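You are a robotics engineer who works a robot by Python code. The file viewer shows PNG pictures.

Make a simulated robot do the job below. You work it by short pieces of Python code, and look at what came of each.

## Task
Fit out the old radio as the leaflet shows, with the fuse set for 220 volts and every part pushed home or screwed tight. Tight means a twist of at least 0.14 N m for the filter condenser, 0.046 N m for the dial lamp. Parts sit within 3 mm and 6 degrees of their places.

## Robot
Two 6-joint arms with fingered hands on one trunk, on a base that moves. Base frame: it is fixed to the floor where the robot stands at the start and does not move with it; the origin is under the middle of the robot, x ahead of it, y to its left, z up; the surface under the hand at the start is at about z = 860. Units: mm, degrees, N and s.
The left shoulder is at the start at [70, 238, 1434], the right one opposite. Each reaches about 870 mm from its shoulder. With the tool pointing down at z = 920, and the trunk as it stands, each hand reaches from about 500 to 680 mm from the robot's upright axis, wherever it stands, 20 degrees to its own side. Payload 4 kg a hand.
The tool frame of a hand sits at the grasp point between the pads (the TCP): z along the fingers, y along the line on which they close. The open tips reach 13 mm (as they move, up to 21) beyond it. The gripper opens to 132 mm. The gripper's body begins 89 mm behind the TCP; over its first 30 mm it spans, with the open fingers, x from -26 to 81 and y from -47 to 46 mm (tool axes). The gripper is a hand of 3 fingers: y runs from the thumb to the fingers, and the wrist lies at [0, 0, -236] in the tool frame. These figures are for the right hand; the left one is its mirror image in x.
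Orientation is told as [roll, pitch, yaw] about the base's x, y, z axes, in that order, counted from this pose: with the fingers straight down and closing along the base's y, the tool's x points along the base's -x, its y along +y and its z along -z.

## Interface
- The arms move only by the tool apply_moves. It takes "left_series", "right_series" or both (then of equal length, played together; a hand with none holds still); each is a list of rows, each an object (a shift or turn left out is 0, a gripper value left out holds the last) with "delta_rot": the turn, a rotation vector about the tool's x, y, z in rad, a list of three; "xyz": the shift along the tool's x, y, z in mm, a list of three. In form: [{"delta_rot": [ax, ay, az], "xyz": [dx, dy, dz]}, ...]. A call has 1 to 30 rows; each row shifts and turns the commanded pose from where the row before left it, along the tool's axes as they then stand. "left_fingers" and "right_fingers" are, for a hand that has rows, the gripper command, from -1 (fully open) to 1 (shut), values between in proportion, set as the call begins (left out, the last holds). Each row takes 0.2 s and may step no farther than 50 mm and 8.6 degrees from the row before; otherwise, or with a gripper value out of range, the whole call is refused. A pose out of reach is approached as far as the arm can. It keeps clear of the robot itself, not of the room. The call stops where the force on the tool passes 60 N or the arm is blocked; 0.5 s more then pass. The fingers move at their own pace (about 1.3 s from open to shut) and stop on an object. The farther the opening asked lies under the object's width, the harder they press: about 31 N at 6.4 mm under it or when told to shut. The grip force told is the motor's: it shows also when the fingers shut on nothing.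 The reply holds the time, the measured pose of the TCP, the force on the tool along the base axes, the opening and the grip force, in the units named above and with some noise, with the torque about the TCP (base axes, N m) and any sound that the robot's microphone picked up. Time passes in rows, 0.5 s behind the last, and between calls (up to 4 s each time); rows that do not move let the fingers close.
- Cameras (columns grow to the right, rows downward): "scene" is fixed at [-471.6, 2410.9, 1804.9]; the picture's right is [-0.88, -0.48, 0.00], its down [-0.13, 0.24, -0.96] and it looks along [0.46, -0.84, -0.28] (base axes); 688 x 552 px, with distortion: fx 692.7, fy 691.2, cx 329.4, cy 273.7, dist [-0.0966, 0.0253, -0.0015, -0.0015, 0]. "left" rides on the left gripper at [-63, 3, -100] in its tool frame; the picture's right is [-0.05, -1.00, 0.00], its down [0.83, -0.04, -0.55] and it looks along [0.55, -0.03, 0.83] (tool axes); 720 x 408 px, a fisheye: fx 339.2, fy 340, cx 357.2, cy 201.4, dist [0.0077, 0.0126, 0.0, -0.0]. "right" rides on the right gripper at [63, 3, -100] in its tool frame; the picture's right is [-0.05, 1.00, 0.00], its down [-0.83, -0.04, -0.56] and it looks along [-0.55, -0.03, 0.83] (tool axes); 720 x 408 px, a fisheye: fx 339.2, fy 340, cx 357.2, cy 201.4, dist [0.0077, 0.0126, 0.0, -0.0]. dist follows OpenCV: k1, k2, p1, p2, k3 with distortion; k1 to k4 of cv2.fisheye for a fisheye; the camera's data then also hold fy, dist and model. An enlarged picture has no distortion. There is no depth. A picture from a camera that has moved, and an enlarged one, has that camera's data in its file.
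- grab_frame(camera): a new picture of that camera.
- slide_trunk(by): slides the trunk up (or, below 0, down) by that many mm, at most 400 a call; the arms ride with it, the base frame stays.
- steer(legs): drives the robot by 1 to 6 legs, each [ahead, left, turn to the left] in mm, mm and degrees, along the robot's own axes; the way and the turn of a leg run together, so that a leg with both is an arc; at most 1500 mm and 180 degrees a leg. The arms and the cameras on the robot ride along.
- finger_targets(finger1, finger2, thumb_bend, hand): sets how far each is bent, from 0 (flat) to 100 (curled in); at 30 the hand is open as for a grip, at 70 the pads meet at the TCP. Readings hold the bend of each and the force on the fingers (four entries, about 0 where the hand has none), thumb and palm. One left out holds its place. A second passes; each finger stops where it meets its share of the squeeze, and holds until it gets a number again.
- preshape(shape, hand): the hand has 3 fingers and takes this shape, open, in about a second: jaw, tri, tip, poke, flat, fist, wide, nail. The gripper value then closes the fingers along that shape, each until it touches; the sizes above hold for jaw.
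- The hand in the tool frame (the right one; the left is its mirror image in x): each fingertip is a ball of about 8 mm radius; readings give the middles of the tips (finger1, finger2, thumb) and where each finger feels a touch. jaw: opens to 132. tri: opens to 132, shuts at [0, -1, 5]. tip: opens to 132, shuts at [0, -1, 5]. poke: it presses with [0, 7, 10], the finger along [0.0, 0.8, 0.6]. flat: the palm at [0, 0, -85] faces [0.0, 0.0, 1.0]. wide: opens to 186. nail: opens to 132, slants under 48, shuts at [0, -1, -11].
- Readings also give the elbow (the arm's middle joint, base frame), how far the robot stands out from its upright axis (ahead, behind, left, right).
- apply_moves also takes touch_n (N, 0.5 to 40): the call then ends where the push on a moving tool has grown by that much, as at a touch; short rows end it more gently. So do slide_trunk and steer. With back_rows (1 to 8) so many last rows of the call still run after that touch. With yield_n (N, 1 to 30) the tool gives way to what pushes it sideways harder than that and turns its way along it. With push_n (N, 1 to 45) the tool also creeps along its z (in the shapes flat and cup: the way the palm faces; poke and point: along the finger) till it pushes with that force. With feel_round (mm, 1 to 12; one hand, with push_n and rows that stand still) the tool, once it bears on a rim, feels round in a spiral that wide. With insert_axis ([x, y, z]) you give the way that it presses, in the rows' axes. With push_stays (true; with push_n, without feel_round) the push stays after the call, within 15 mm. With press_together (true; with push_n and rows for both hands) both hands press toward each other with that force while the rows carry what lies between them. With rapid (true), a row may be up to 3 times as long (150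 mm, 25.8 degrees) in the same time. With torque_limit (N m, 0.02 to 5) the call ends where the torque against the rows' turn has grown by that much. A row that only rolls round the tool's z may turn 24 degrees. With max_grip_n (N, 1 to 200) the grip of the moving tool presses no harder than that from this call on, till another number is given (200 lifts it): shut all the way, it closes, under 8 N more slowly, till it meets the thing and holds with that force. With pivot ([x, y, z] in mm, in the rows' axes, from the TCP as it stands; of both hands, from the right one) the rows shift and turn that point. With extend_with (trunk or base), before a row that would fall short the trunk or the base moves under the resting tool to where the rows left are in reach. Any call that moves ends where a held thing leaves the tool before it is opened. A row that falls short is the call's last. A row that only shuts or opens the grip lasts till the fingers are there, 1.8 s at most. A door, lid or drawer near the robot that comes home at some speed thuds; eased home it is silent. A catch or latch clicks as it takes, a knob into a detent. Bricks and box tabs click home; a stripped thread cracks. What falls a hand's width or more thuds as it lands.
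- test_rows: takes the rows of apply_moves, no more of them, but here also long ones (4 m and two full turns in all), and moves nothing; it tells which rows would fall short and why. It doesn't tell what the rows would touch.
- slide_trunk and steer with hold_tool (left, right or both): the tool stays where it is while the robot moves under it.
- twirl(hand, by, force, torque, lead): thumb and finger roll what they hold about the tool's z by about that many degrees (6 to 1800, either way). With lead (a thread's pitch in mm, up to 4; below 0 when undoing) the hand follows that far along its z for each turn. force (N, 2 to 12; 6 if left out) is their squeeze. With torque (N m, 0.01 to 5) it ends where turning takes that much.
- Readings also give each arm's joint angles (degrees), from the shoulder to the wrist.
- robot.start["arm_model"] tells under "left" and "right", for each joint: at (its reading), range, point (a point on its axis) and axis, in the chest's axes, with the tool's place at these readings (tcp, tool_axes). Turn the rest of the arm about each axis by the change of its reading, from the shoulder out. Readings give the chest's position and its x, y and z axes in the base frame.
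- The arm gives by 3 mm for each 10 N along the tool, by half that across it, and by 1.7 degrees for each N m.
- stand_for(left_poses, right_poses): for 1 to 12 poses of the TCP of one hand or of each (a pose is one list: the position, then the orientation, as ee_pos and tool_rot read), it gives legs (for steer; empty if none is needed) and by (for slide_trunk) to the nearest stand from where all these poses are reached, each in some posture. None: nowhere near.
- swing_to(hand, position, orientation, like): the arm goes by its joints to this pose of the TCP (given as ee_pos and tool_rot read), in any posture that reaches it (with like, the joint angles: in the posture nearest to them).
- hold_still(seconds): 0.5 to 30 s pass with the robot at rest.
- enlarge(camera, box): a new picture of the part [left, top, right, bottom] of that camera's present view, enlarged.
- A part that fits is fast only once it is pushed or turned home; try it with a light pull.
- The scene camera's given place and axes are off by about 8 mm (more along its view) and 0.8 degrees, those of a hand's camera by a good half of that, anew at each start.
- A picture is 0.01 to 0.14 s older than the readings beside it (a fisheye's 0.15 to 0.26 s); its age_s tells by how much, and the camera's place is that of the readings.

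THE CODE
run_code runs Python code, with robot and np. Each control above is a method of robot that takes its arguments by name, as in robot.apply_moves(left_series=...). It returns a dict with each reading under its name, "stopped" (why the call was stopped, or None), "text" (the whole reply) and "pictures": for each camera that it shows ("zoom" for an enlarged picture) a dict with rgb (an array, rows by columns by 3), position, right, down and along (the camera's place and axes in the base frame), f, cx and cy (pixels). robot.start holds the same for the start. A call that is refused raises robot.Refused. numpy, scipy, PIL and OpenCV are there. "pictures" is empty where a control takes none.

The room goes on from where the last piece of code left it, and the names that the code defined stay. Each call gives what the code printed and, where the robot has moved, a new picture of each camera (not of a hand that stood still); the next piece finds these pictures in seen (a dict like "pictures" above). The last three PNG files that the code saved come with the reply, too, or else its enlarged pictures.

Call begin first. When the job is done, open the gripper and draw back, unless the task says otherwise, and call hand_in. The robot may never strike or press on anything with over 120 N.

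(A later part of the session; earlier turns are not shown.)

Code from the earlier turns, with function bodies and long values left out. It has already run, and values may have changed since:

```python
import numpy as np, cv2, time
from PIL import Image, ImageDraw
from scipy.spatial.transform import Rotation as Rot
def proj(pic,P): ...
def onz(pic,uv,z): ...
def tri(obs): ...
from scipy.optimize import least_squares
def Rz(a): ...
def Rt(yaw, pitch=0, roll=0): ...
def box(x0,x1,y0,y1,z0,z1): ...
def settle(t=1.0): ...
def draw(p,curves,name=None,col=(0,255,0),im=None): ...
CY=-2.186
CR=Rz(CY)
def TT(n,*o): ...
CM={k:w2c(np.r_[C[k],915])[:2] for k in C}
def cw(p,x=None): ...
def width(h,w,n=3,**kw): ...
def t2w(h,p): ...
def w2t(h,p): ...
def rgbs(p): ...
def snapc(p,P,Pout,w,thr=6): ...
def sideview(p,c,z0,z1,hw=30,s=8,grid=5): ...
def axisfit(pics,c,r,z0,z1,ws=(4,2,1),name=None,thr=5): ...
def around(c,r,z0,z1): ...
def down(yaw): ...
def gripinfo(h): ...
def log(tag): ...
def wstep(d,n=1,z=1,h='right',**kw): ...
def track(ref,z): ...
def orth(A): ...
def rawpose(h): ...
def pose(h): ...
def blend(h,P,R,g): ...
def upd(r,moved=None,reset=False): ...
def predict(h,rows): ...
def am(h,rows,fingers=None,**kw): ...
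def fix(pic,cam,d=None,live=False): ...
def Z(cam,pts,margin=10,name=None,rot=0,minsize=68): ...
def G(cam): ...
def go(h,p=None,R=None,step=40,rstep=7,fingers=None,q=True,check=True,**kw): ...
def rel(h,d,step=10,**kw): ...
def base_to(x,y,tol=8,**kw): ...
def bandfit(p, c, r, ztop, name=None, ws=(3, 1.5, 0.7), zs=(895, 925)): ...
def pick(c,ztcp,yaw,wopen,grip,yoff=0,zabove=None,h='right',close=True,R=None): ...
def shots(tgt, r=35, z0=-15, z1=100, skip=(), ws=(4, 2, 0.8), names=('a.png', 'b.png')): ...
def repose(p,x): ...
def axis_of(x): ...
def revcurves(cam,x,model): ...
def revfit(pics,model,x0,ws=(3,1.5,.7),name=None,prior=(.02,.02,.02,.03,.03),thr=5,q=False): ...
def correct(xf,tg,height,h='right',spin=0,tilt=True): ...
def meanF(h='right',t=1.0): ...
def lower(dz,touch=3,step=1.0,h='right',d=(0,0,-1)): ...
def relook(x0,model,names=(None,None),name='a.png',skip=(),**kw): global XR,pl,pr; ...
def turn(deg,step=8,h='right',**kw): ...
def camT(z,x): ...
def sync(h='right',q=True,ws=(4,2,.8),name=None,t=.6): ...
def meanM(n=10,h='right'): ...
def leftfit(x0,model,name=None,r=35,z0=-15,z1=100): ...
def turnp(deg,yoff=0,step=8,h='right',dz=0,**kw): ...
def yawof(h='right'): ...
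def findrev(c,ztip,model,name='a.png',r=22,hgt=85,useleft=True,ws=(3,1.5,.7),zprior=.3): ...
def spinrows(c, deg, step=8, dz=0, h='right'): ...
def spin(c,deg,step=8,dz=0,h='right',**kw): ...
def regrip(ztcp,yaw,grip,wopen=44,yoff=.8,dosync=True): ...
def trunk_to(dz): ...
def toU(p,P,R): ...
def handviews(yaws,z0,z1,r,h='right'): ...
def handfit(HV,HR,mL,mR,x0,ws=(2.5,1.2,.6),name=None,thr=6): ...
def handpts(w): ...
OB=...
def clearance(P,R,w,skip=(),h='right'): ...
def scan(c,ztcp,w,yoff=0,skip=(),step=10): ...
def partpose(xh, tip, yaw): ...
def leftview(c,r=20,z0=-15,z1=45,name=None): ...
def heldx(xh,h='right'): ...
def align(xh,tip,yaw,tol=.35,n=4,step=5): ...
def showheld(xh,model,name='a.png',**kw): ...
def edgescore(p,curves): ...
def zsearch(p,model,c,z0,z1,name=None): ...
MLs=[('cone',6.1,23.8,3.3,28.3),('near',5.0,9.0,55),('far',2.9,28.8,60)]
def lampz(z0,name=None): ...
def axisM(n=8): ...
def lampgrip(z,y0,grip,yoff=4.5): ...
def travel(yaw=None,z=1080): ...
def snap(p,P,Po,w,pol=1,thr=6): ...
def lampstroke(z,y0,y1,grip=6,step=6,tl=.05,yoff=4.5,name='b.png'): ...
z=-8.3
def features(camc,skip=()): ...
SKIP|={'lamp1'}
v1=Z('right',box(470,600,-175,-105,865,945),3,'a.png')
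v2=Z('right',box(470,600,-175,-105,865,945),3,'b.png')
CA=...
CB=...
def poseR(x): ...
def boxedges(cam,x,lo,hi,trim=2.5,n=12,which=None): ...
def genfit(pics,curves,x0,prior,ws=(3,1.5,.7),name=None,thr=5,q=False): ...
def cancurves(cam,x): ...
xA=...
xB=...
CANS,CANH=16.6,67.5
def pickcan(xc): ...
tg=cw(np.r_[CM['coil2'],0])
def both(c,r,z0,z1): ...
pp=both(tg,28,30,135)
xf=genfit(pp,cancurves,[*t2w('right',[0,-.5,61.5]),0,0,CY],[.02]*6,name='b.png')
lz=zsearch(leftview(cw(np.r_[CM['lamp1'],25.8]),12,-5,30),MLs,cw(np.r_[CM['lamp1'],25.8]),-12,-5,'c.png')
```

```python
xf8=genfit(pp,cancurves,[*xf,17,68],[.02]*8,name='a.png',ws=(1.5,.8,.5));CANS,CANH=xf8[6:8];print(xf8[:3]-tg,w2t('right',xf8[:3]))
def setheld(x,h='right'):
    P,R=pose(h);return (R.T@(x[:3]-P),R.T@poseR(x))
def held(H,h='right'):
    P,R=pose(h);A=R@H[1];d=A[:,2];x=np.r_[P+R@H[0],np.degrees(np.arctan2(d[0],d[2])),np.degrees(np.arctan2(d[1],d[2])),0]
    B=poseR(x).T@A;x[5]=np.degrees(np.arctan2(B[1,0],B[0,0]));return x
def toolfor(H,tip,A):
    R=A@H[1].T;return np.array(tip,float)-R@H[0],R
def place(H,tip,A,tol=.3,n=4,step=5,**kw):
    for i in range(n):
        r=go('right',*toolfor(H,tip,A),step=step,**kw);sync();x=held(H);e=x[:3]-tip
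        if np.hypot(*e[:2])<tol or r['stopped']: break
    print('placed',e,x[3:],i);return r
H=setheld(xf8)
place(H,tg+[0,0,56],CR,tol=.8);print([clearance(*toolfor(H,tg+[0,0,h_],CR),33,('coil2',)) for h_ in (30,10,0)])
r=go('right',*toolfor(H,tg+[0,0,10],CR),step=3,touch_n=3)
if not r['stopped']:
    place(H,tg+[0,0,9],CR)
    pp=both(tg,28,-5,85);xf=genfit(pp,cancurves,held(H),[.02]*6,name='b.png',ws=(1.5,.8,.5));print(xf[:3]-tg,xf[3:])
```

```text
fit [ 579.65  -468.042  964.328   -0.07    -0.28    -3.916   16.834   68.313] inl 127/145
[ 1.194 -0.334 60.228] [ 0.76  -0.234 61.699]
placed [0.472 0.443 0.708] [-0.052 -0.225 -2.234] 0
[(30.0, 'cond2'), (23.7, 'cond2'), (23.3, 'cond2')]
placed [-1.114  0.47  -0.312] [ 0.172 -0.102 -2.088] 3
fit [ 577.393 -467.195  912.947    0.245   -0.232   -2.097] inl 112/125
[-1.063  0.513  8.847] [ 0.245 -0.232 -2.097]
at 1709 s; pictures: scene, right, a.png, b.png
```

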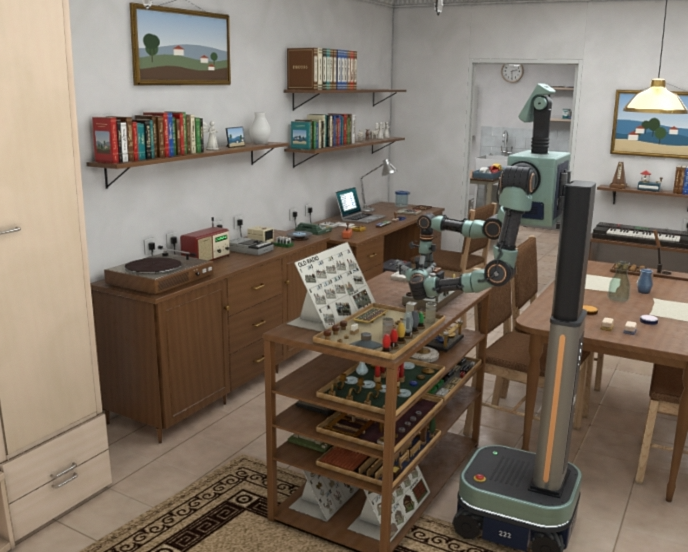

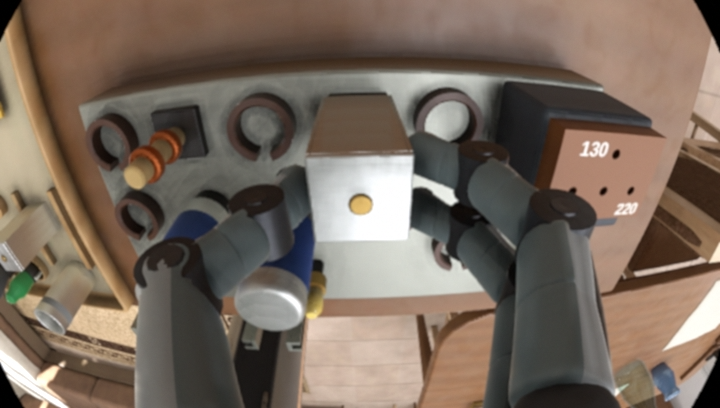

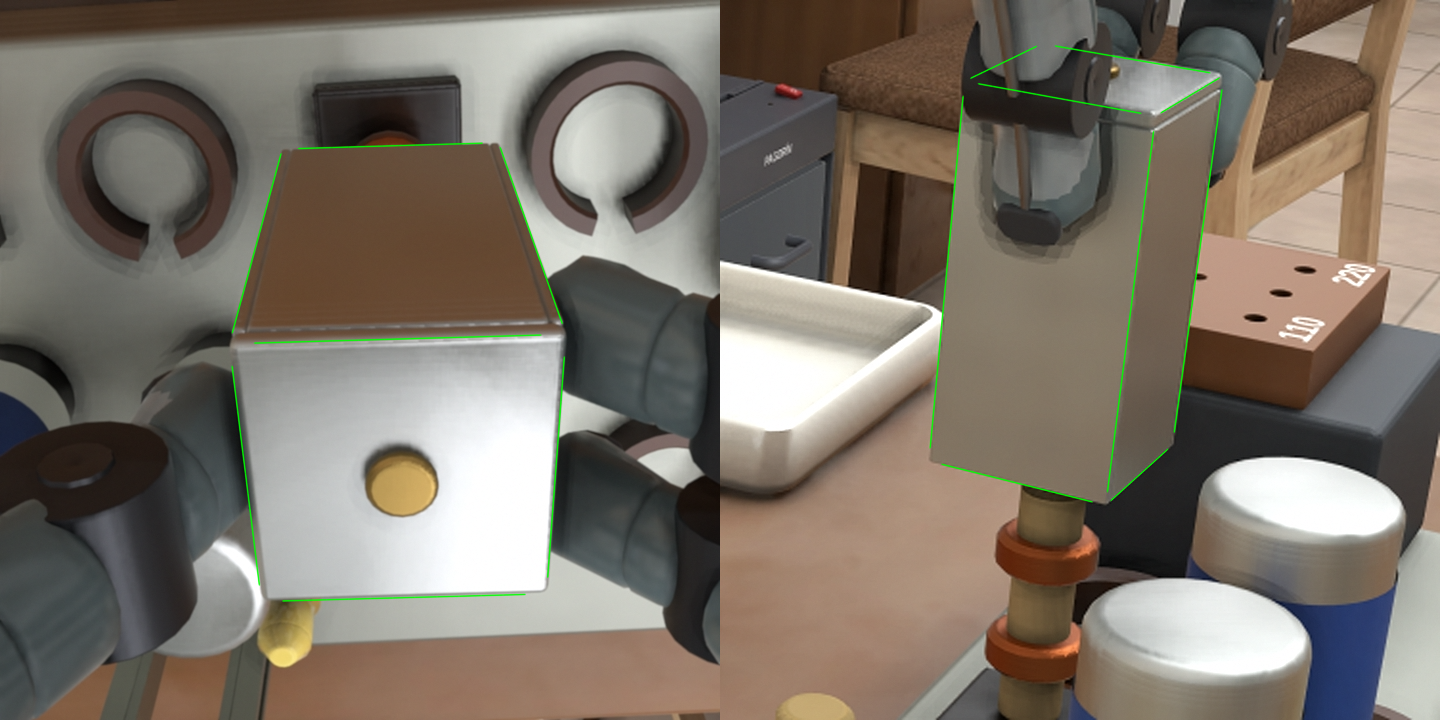

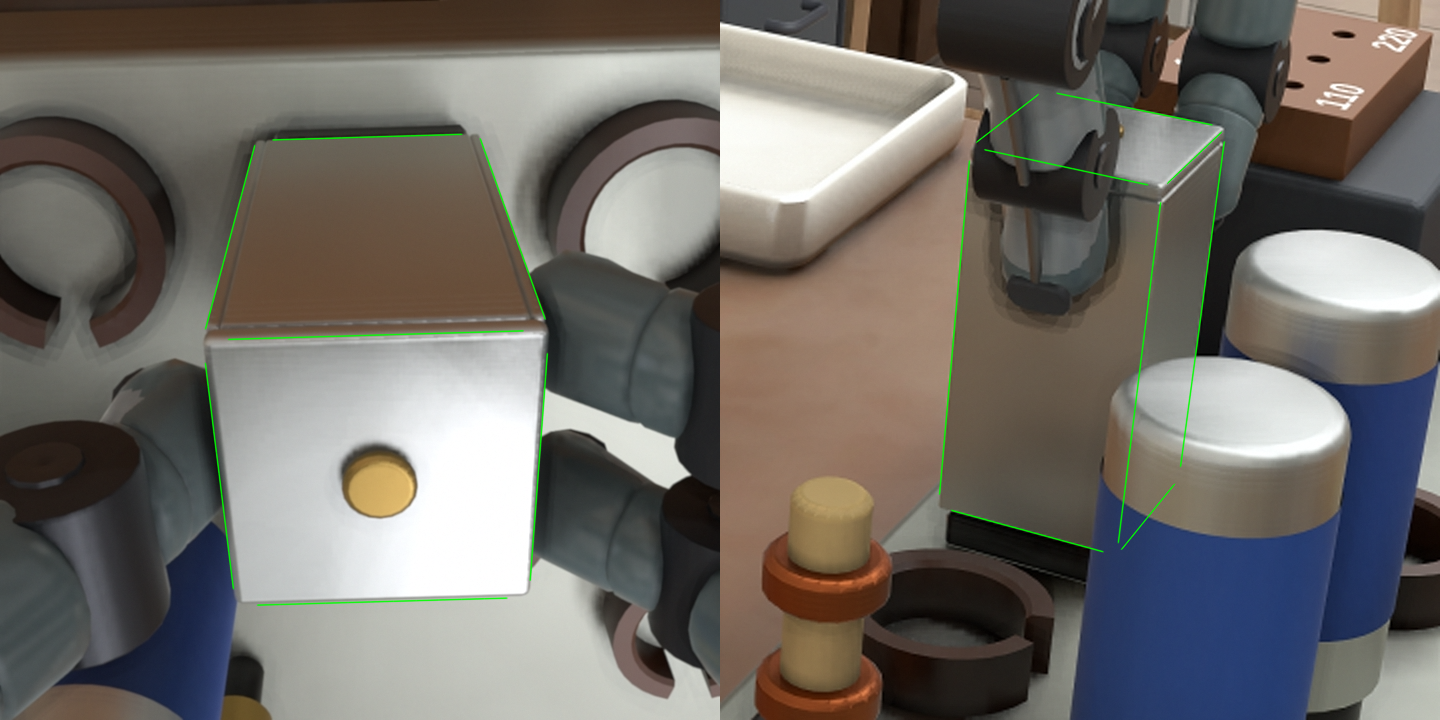

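```python
def place(H,tip,A,tol=.35,n=7,step=5,**kw):
    for i in range(n):
        P1,R1=toolfor(H,tip,A);P,R=pose('right');x=held(H)
        if np.linalg.norm(x[:3]-tip)<2.0 and np.degrees(Rot.from_matrix(R.T@R1).magnitude())<.5:
            e=tip-x[:3];P1,R1=P+e*[.6,.6,.3],R
        r=go('right',P1,R1,step=step,**kw);sync();x=held(H);e=x[:3]-tip
        if np.hypot(*e[:2])<tol or r['stopped']: break
    print('placed',e,x[3:],i);return r
H=setheld(xf);place(H,tg+[0,0,8.5],CR)
r=lower(11,5,.7);print(meanF());sync();print(held(H)[:3]-tg,held(H)[3:]);gripinfo('right')
```

```text
placed [ 0.19  -0.229  0.217] [ 0.256 -0.225 -2.093] 2
moved [-1.621 -0.281 -8.245] F [-0.3, 1.0, 0.1] stop stopped in row 16 (right hand): the force on the tool changed by as much as was asked; the commanded pose now lies on the row's line, as far along as the tool got
right pos [576.5, -468.3, 966.1] rot [0.5, 0.0, 179.3] F [-0.3, 1.0, 0.1] M [0.05, 0.04, 0.01] w 28.9 g 14.9 stop: stopped in row 16 (right hand): the force on the tool changed by as much as was asked; the commanded pose now lies on the row's line, as far along as the tool got
   >> right joints allow a turn about the tool's z of: [80.0, -260.0] | heard: snap | stopped in row 16 (right hand): the force on the tool changed by as much as was asked; the commanded pose now lies on the row's line, as far along as the tool got
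[-0.74  1.76  0.83]
[-0.069 -0.383  0.46 ] [ 0.051  0.068 -2.161]
w 28.9 g 15.0 ff [6.4, 6.4, 0.1, 0.1, 15.2, 0.0] tips [[12.0, 23.0, 4.5], [-12.3, 22.1, 4.4], [-0.2, -23.3, 3.5]]
at 1719 s; pictures: scene, right, 3718_zoom.png, 3723_zoom.png, 3725_zoom.png
```

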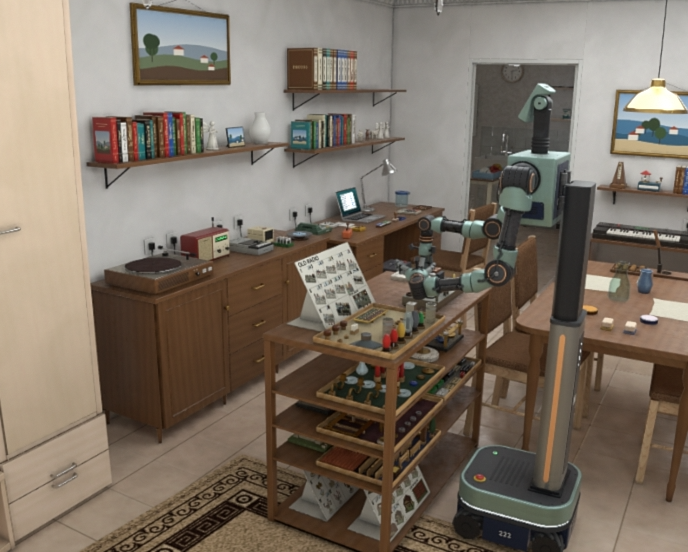

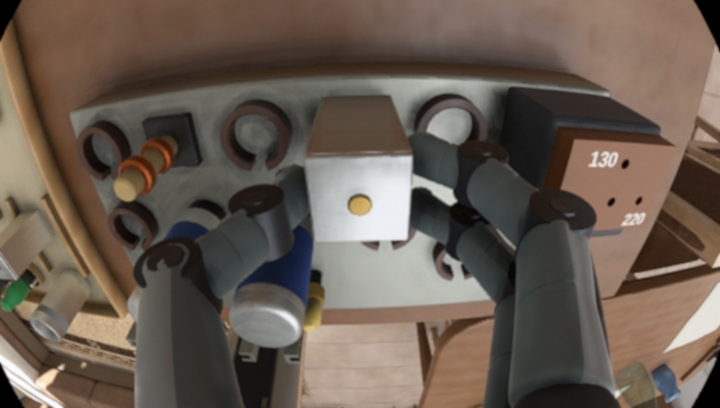

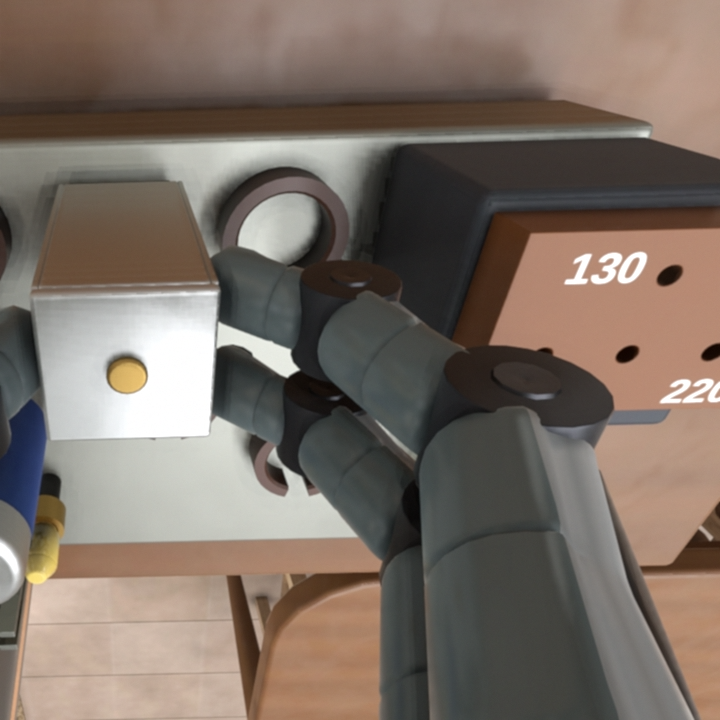

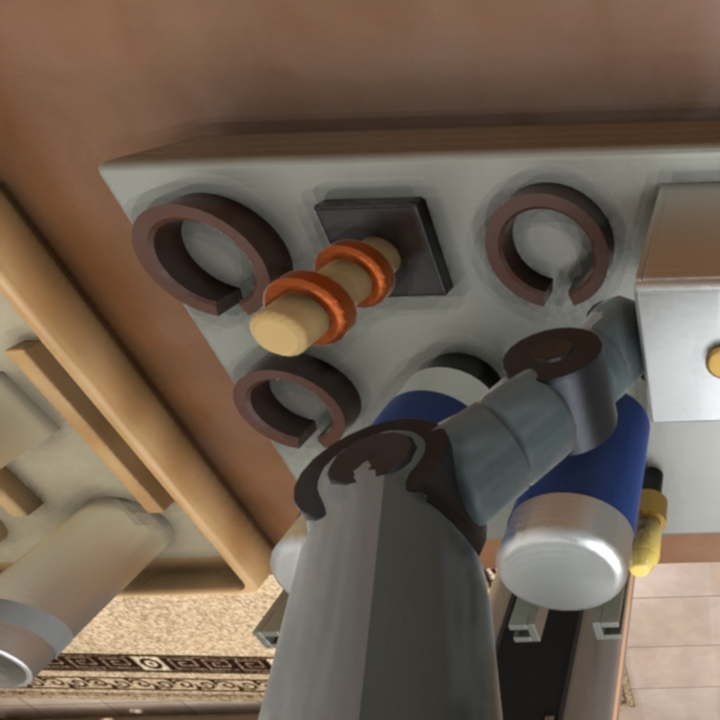

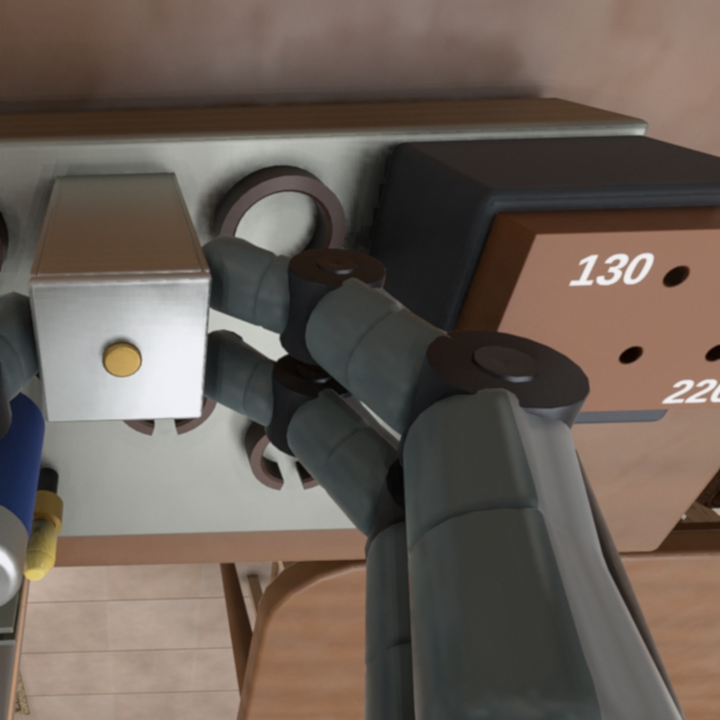

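```python
upd0=upd
def upd(r,moved=None,reset=False):
    for l in r.get('text','').split('\n'):
        if 'heard' in l: print('   ** t=%s %s'%(r.get('t'),l))
    return upd0(r,moved,reset)
def presspull(H,push=8,pull=3,d=(0,0,-1)):
    d=np.array(d,float);r=lower(4,push,.5,d=d);sync();print('pressed',held(H)[:3]-tg,meanF())
    tot=0
    for k in range(9):
        rel('right',-d*.7,check=False);tot+=.7;F=meanF(t=.5)
        if F@d>pull: break
    sync();print('pulled',round(tot,1),F,held(H)[:3]-tg);rel('right',d*1.0,check=False);return F@d>pull
def lower(dz,touch=3,step=1.0,h='right',d=(0,0,-1)):
    P,R=pose(h);n=int(np.ceil(dz/step));rows=[{'xyz':[float(v) for v in R.T@np.array(d,float)*dz/n]}]*n
    for i in range(0,n,30):
        r=am(h,rows[i:i+30],touch_n=touch)
        if r['stopped']: break
    print('moved',(pose(h)[0]-P).round(1),'F',r[h+'_force'],'stop',(r['stopped'] or '')[:60]);return r
print(presspull(H))
width('right',48);settle(.5)
xc=genfit(both(tg,28,-5,85),cancurves,[*tg,0,0,CY],[.02]*6,name='b.png',ws=(1.5,.8,.5));print('can2',xc[:3]-tg,xc[3:])
rel('right',[0,0,50]);OB['coil2']=('box',-17,17,-169.6,-135.6,70)
travel(-180);base_to(0,165);pickcan(xB)
travel(-182.2);base_to(0,-80)
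tg=cw(np.r_[CM['coil1'],0])
go('right',[tg[0],tg[1],tg[2]+52+8+62+20],down(-182.2));sync(q=False)
go('right',[tg[0],tg[1],tg[2]+52+8+62],down(-182.2))
xf=genfit(both(tg,28,30,135),cancurves,[*t2w('right',[0,-.5,62]),0,0,CY],[.02]*6,name='c.png');print(xf[:3]-tg,w2t('right',xf[:3]))
```

```text
moved [-0.9 -0.6 -0.4] F [-3.6, 0.7, 6.1] stop 
pressed [ 0.201 -0.308 -0.012] [-3.08  1.21  5.98]
pulled 6.3 [-2.53  0.9  -4.69] [ 0.06  -0.337  0.862]
True
fit [ 578.564 -467.651  904.684   -0.145    0.001   -2.189] inl 103/118
can2 [0.109 0.057 0.584] [-0.145  0.001 -2.189]
base [2.0, 162.4, 0.1]
fit [ 504.782 -129.907  863.305    0.1     -0.014    1.771] inl 50/66
right pos [503.8, -131.1, 925.9] rot [0.1, 0.1, -178.0] F [0.1, -0.1, -0.1] M [0.04, 0.03, 0.02] w 29.6 g 15.6 stop: None
   >> right joints allow a turn about the tool's z of: [80.0, -250.0]
w 29.6 g 15.6 ff [7.5, 6.9, 0.0, 0.0, 14.4, 0.0] tips [[12.2, 21.5, 5.5], [-11.5, 23.7, 5.2], [-0.3, -22.2, 4.1]]
w 29.6 g 14.8 ff [7.5, 7.0, 0.0, 0.0, 14.5, 0.1] tips [[12.2, 21.5, 5.5], [-11.5, 23.7, 5.2], [-0.3, -22.2, 4.1]]
base [-1.0, -84.0, 0.1]
chassis offset [-0.521 -0.597 -0.126 -0.098  0.058  0.076] inliers 214/268 {'red1': 32, 'red2': 31, 'p1': 8, 'p2': 8, 'p3': 16, 'cond2*': 7, 'amber': 10, 'grey': 12, 'green': 17, 'h110': 16, 'hC': 16, 'h220': 12, 'h130': 16, 'p4': 10}
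fit [ 583.099 -366.623  965.001    0.094   -0.326   -1.667] inl 122/148
[ 0.762 -0.581 60.901] [ 0.67  -0.341 60.728]
at 1766 s; pictures: scene, right, left, b.png, a.png, c.png
```

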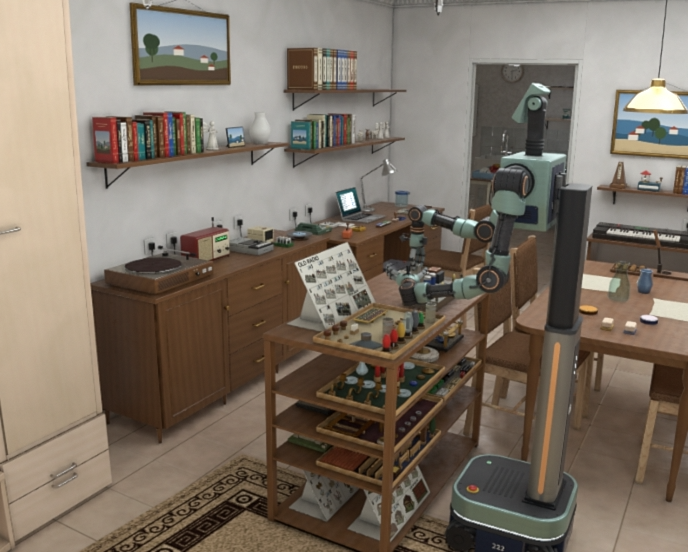

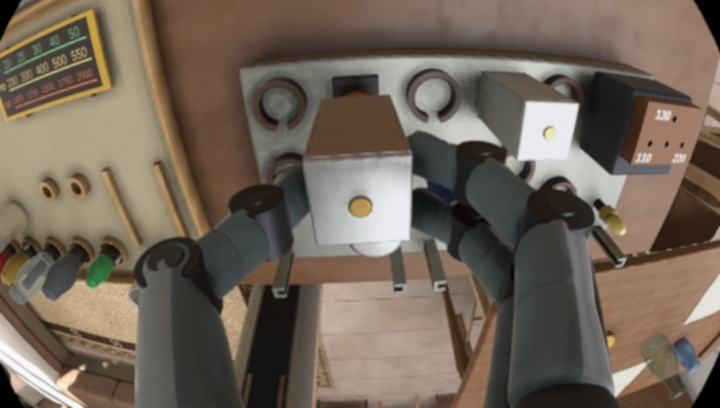

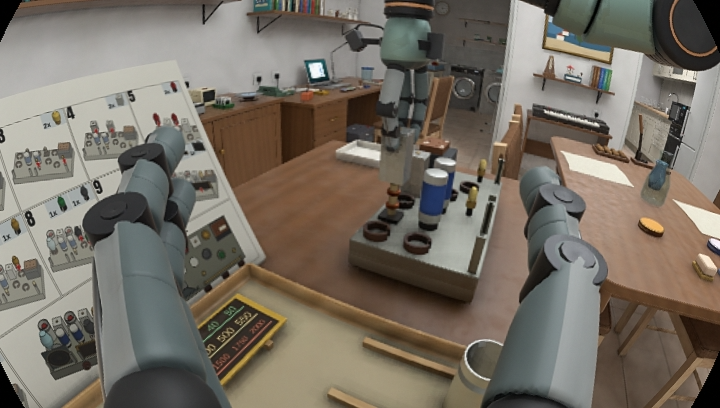

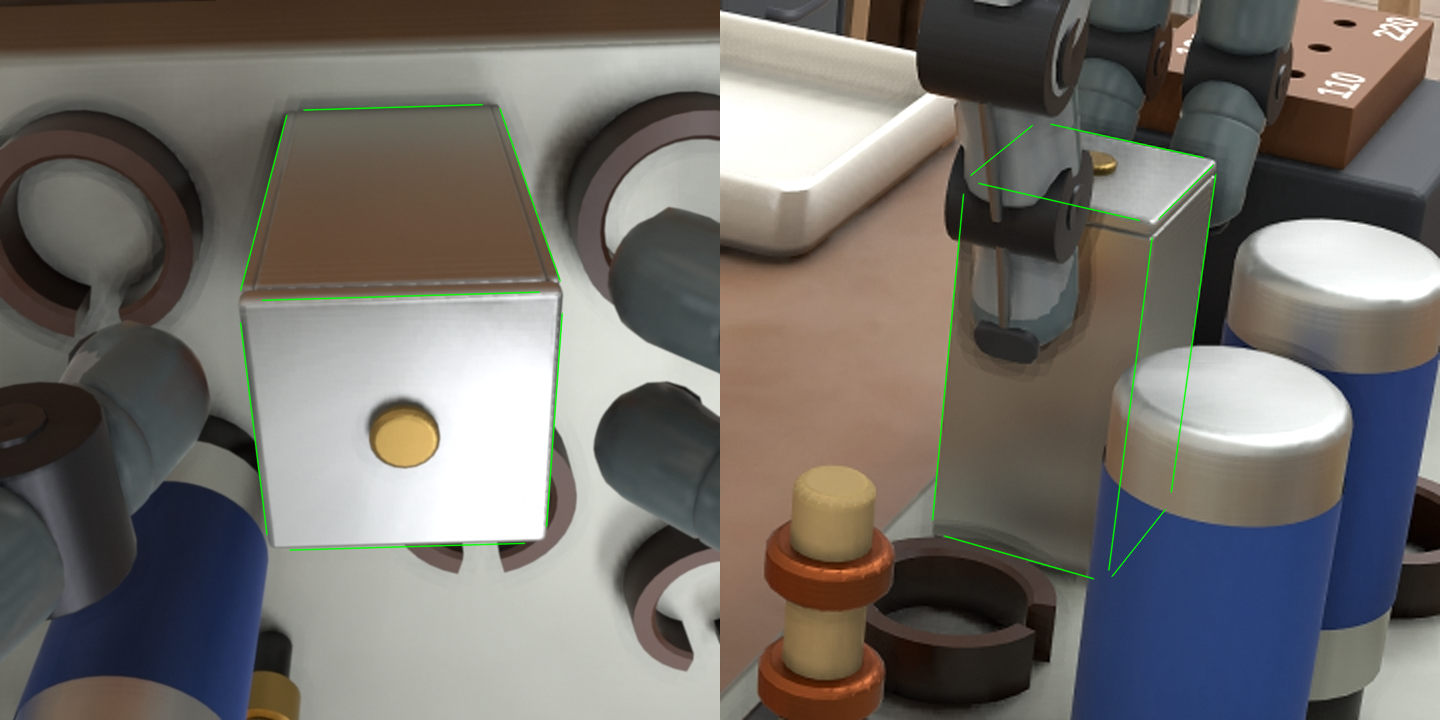

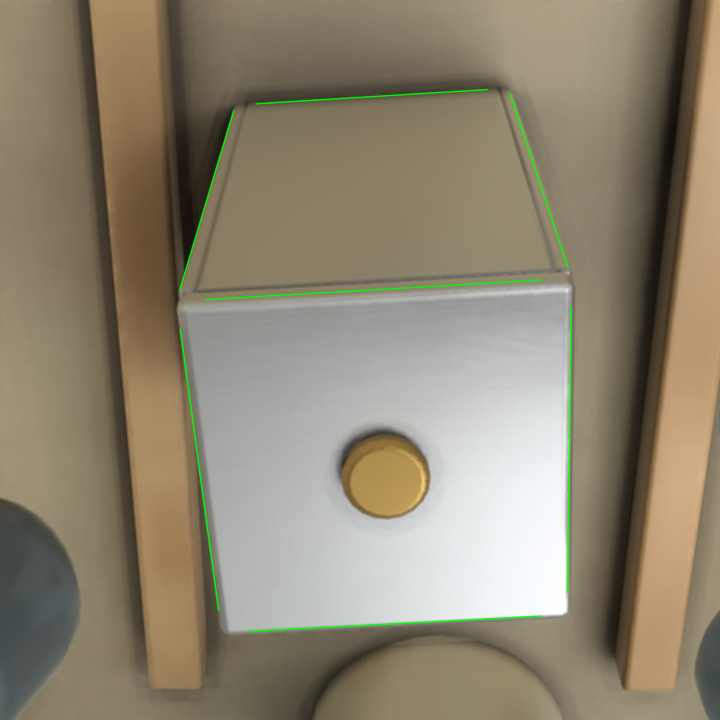

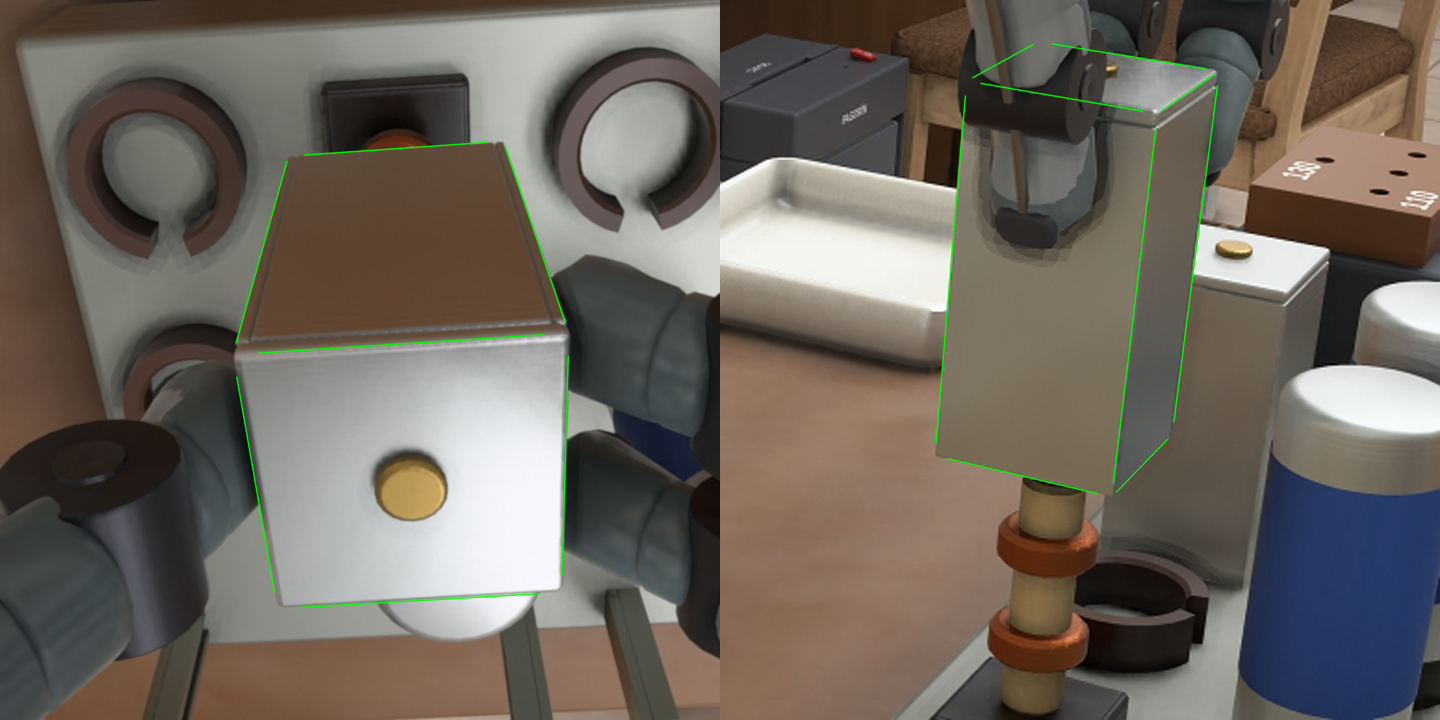

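```python
H=setheld(xf);place(H,tg+[0,0,56],CR,tol=.9);print([clearance(*toolfor(H,tg+[0,0,h_],CR),48,('coil1',)) for h_ in (30,10,0)])
r=go('right',*toolfor(H,tg+[0,0,9.5],CR),step=3,touch_n=3)
if not r['stopped']:
    xf=genfit(both(tg,28,-5,85),cancurves,held(H),[.02]*6,ws=(1.5,.8,.5));H=setheld(xf)
    place(H,tg+[0,0,8.5],CR)
    r=lower(11,5,.7);sync();print(held(H)[:3]-tg,held(H)[3:])
    if held(H)[2]-tg[2]<3:
        print(presspull(H));width('right',48);settle(.5)
        xc=genfit(both(tg,28,-5,85),cancurves,[*tg,0,0,CY],[.02]*6,name='b.png',ws=(1.5,.8,.5));print('can1',xc[:3]-tg,xc[3:])
```

```text
placed [ 0.134 -0.211  0.208] [-0.063  0.08  -2.201] 0
[(20.9, 'cond2'), (13.5, 'cond2'), (13.5, 'cond2')]
fit [ 581.802 -366.784  913.943    0.125   -0.056   -2.216] inl 125/151
placed [ 0.263 -0.042  0.277] [ 0.123 -0.052 -2.211] 3
   ** t=1781.6 heard: snap
moved [-0.4 -0.5 -9.3] F [-0.2, -0.5, -0.2] stop stopped in row 16 (right hand): the force on the tool change
[0.014 0.06  0.284] [ 0.148 -0.04  -2.216]
moved [-0.  -0.1 -3.8] F [-1.6, 0.8, 5.1] stop 
pressed [ 0.175 -0.15  -0.101] [-2.43  0.04  6.45]
pulled 6.3 [-1.49 -0.45 -5.23] [ 0.009 -0.034  0.865]
True
fit [ 582.408 -365.983  904.602   -0.142   -0.153   -2.477] inl 125/139
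can1 [0.072 0.059 0.502] [-0.142 -0.153 -2.477]
at 1801 s; pictures: scene, right, b.png
```

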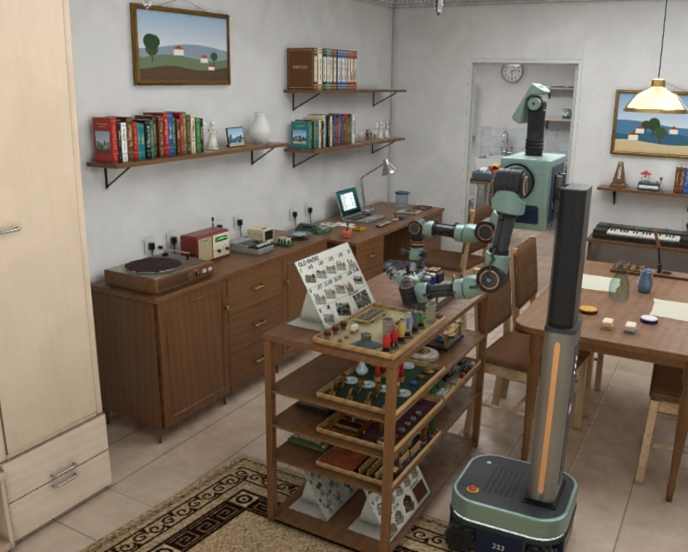

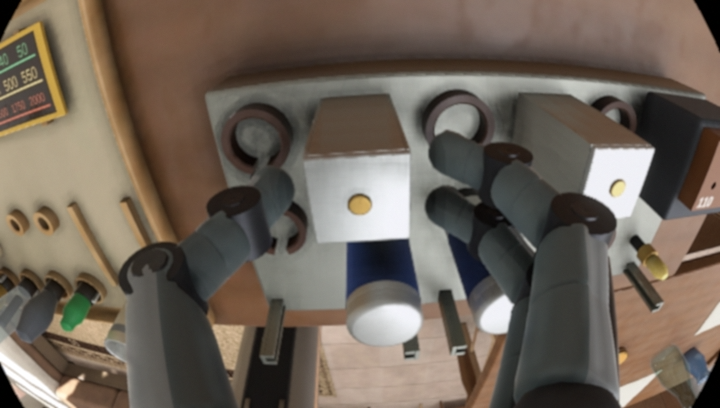

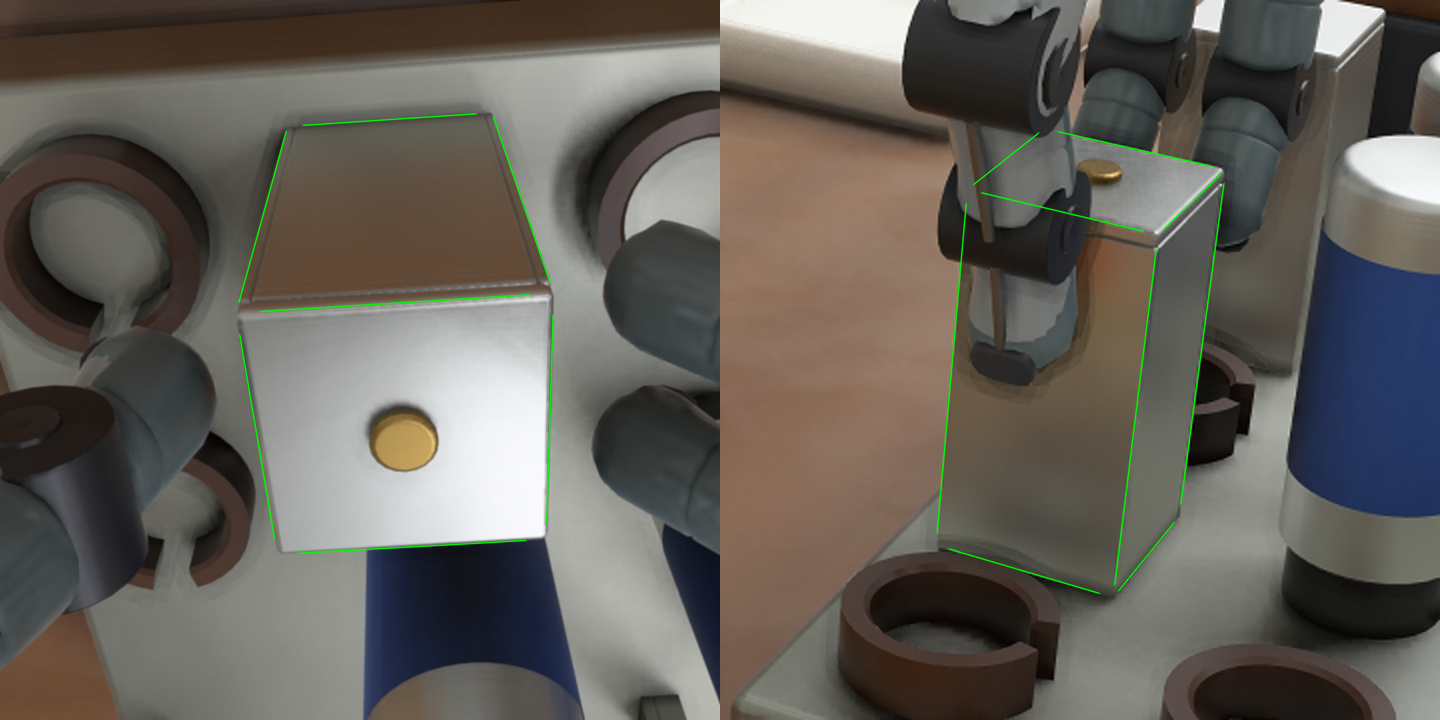

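```python
rel('right',[0,0,50]);OB['coil1']=('box',-17,17,-67.9,-33.9,70)
features1=features
BOXF={'can1':np.r_[CM['coil1'],.5,0,0,0],'can2':np.r_[CM['coil2'],.5,0,0,0]}
def features(camc,skip=()):
    out=features1(camc,skip)
    for k,x in BOXF.items():
        if k in skip: continue
        for P,Po in boxedges(camc,x,[-16.83,-16.83,0],[16.83,16.83,68.3],which='sil'):
            if abs(P[0,2]-P[-1,2])>5: out.append((k,P,Po,None))
    return out
travel(-180);base_to(-60,520);width('right',100)
VV=[]
for p,R in [([470,225,1020],down(-180)),([455,240,1020],down(-90)),([440,225,1020],Rt(0,-8))]:
    go('right',p,R);settle();VV.append(Z('right',box(415,465,175,285,865,940),2))
vl=Z('left',box(415,465,175,285,865,945),2)
Image.fromarray(np.hstack([VV[0]['rgb'],VV[1]['rgb']])).save('a.png');Image.fromarray(np.hstack([VV[2]['rgb'],vl['rgb']])).save('b.png')
```

```text
base [-59.3, 522.1, 0.2]
at 1822 s; pictures: scene, right, left, a.png, b.png
```

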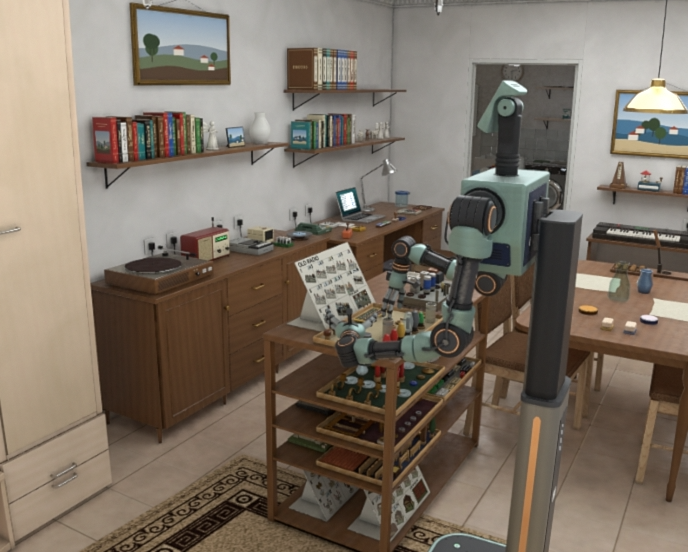

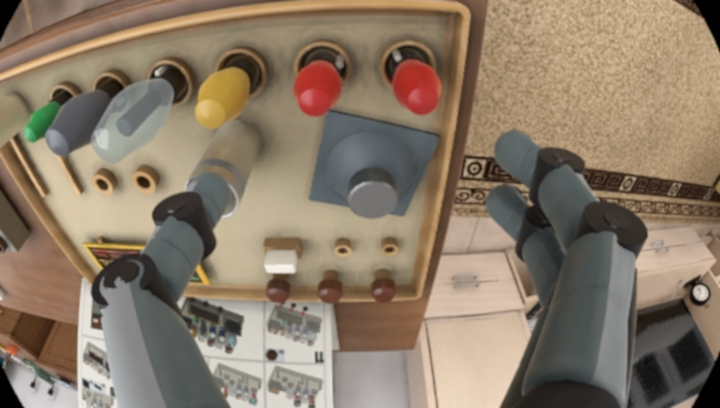

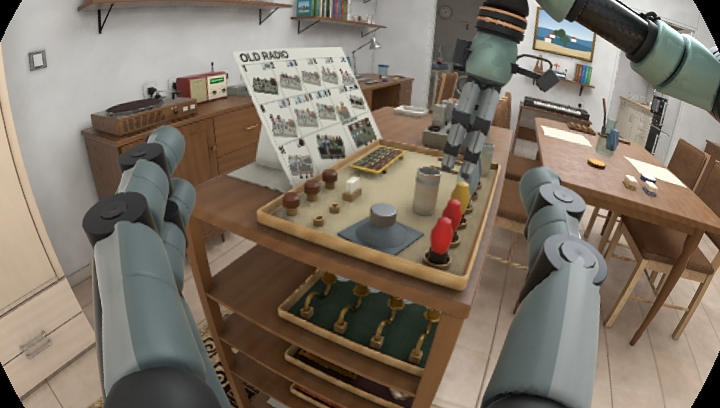

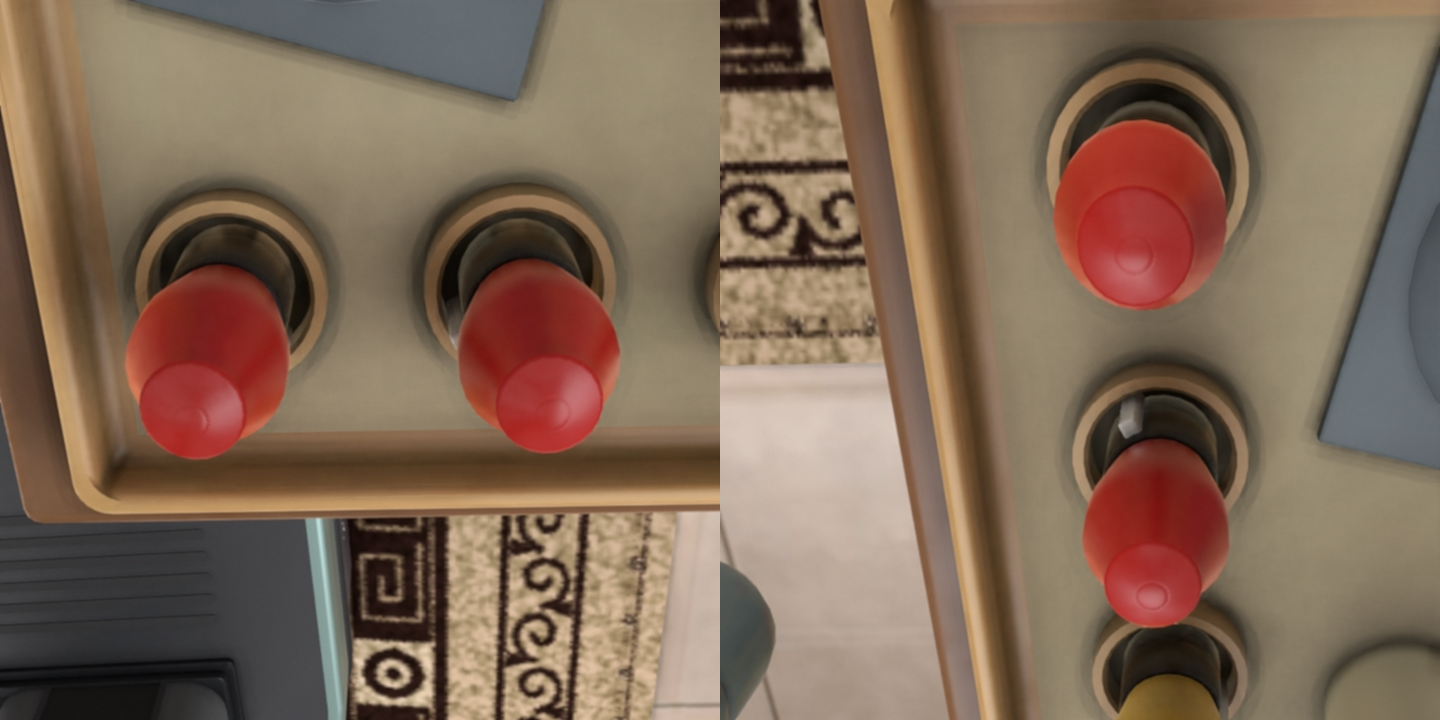

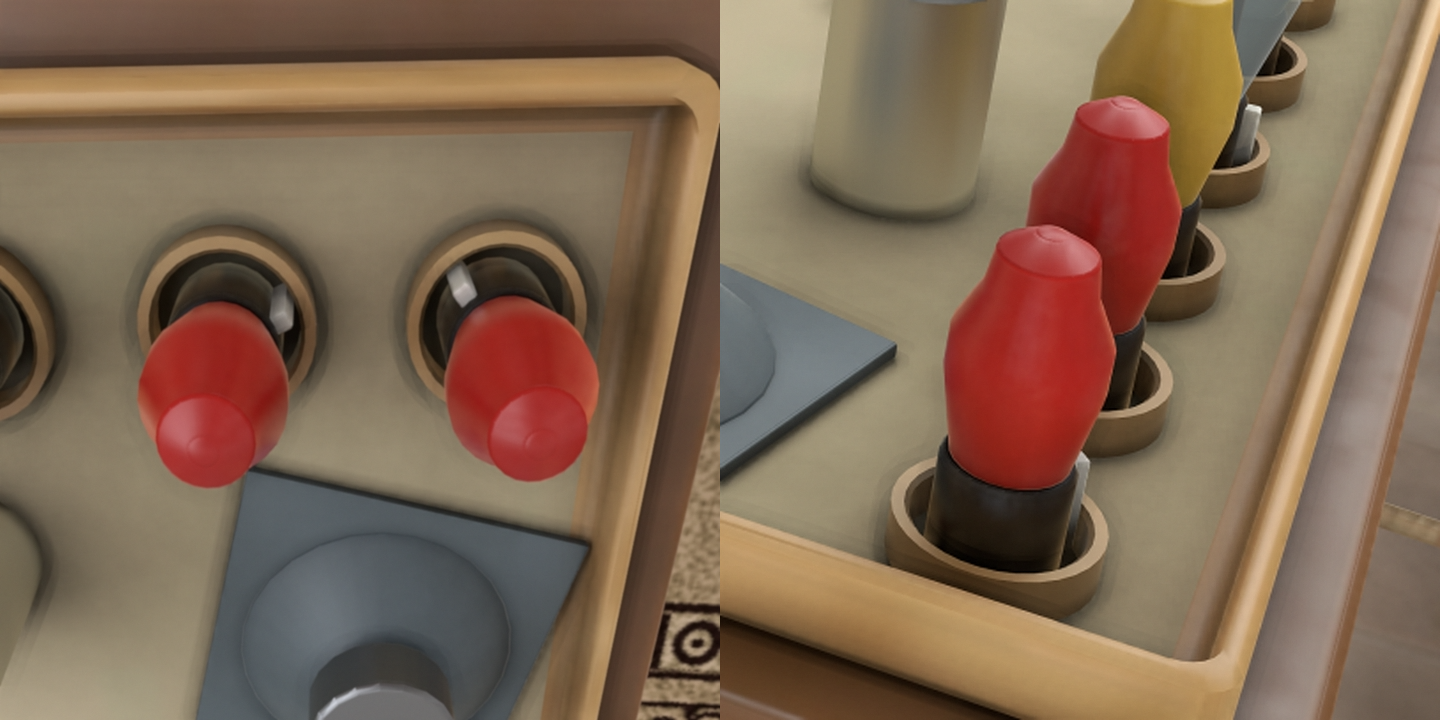

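```python
ra=TT('red_a',(VV[0],(192,421)),(VV[1],(413,255)),(VV[2],(541,437)));rb=TT('red_b',(VV[0],(553,412)),(VV[1],(433,596)),(VV[2],(201,448)))
print(tri([(VV[1],(413,255)),(vl,(327,232))]))
kb=TT('key_b',(VV[1],(409,428)),(VV[2],(283,321)));print(np.degrees(np.arctan2(*(kb-rb)[1::-1])),np.hypot(*(kb-rb)[:2]))
ka=onz(VV[2],(466,295),kb[2]);print(np.degrees(np.arctan2(*(ka-ra)[1::-1])),np.hypot(*(ka-ra)[:2]))
Image.fromarray(sideview(vl,ra,855,945,25,10,5)).save('a.png')
```

```text
red_a [444.446 261.064 935.535] [0.6, 0.5, 0.3]
red_b [442.736 199.001 935.888] [0.3, 0.4, 0.1]
(array([445.302, 262.004, 938.05 ]), [0.3, 0.3])
key_b [437.135 213.266 887.101] [0.0, 0.0]
111.43522828657551 15.324937912264188
-141.10035609737113 13.424328823571242
at 1822 s; pictures: a.png
```

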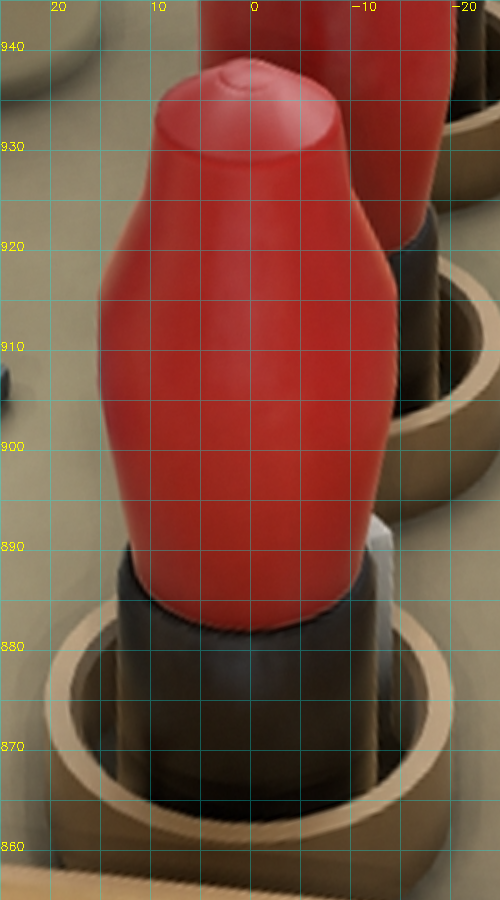

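```python
for k in ('red1','red2'):
    for zt in (68,):
        print(k,zt);scan(CM[k],zt,25,2.0)
```

```text
red1 68
-260:8.4coil1 -250:3.6coil1 -240:-1.3coil1 -230:-3.9coil1 -220:-5.3coil1 -210:-6.1coil1 -200:-6.1coil1 -190:-5.4coil1 -180:-5.0coil1 -170:-5.7coil1 -160:-6.2coil1 -150:-5.8coil1 -140:-4.8coil1 -130:-2.9coil1 -120:0.6coil1 -110:5.9coil1 -100:10.1coil1 -90:13.5coil1 -80:17.3coil1 -70:16.0coil1 -60:11.5coil1 -50:7.1coil1 -40:3.5coil1 -30:1.0coil1 -20:-0.7coil1 -10:-1.6coil1 0:-1.8coil1 10:-1.3coil1 20:-0.1coil1 30:2.0coil1 40:4.9coil1 50:9.0coil1 60:13.4coil1 70:18.1coil1 80:15.6coil1
red2 68
-260:-5.0cond2 -250:-8.8cond2 -240:-9.4cond2 -230:-8.6cond2 -220:-5.3coil2 -210:-6.1coil2 -200:-6.1coil2 -190:-5.4coil2 -180:-5.0coil2 -170:-5.7coil2 -160:-6.2coil2 -150:-5.8coil2 -140:-4.8coil2 -130:-2.9coil2 -120:0.6coil2 -110:1.7cond2 -100:-1.7cond2 -90:-3.2cond2 -80:-3.1cond2 -70:-3.0cond2 -60:-1.3coil1 -50:-3.9coil1 -40:-5.3coil1 -30:-6.1coil1 -20:-6.1coil1 -10:-5.5coil1 0:-5.0coil1 10:-5.8coil1 20:-6.2coil1 30:-5.9coil1 40:-4.9coil1 50:-3.0coil1 60:-6.1cond2 70:-9.3cond2 80:-9.5cond2
at 1822 s; pictures: none, as the robot has not moved
```

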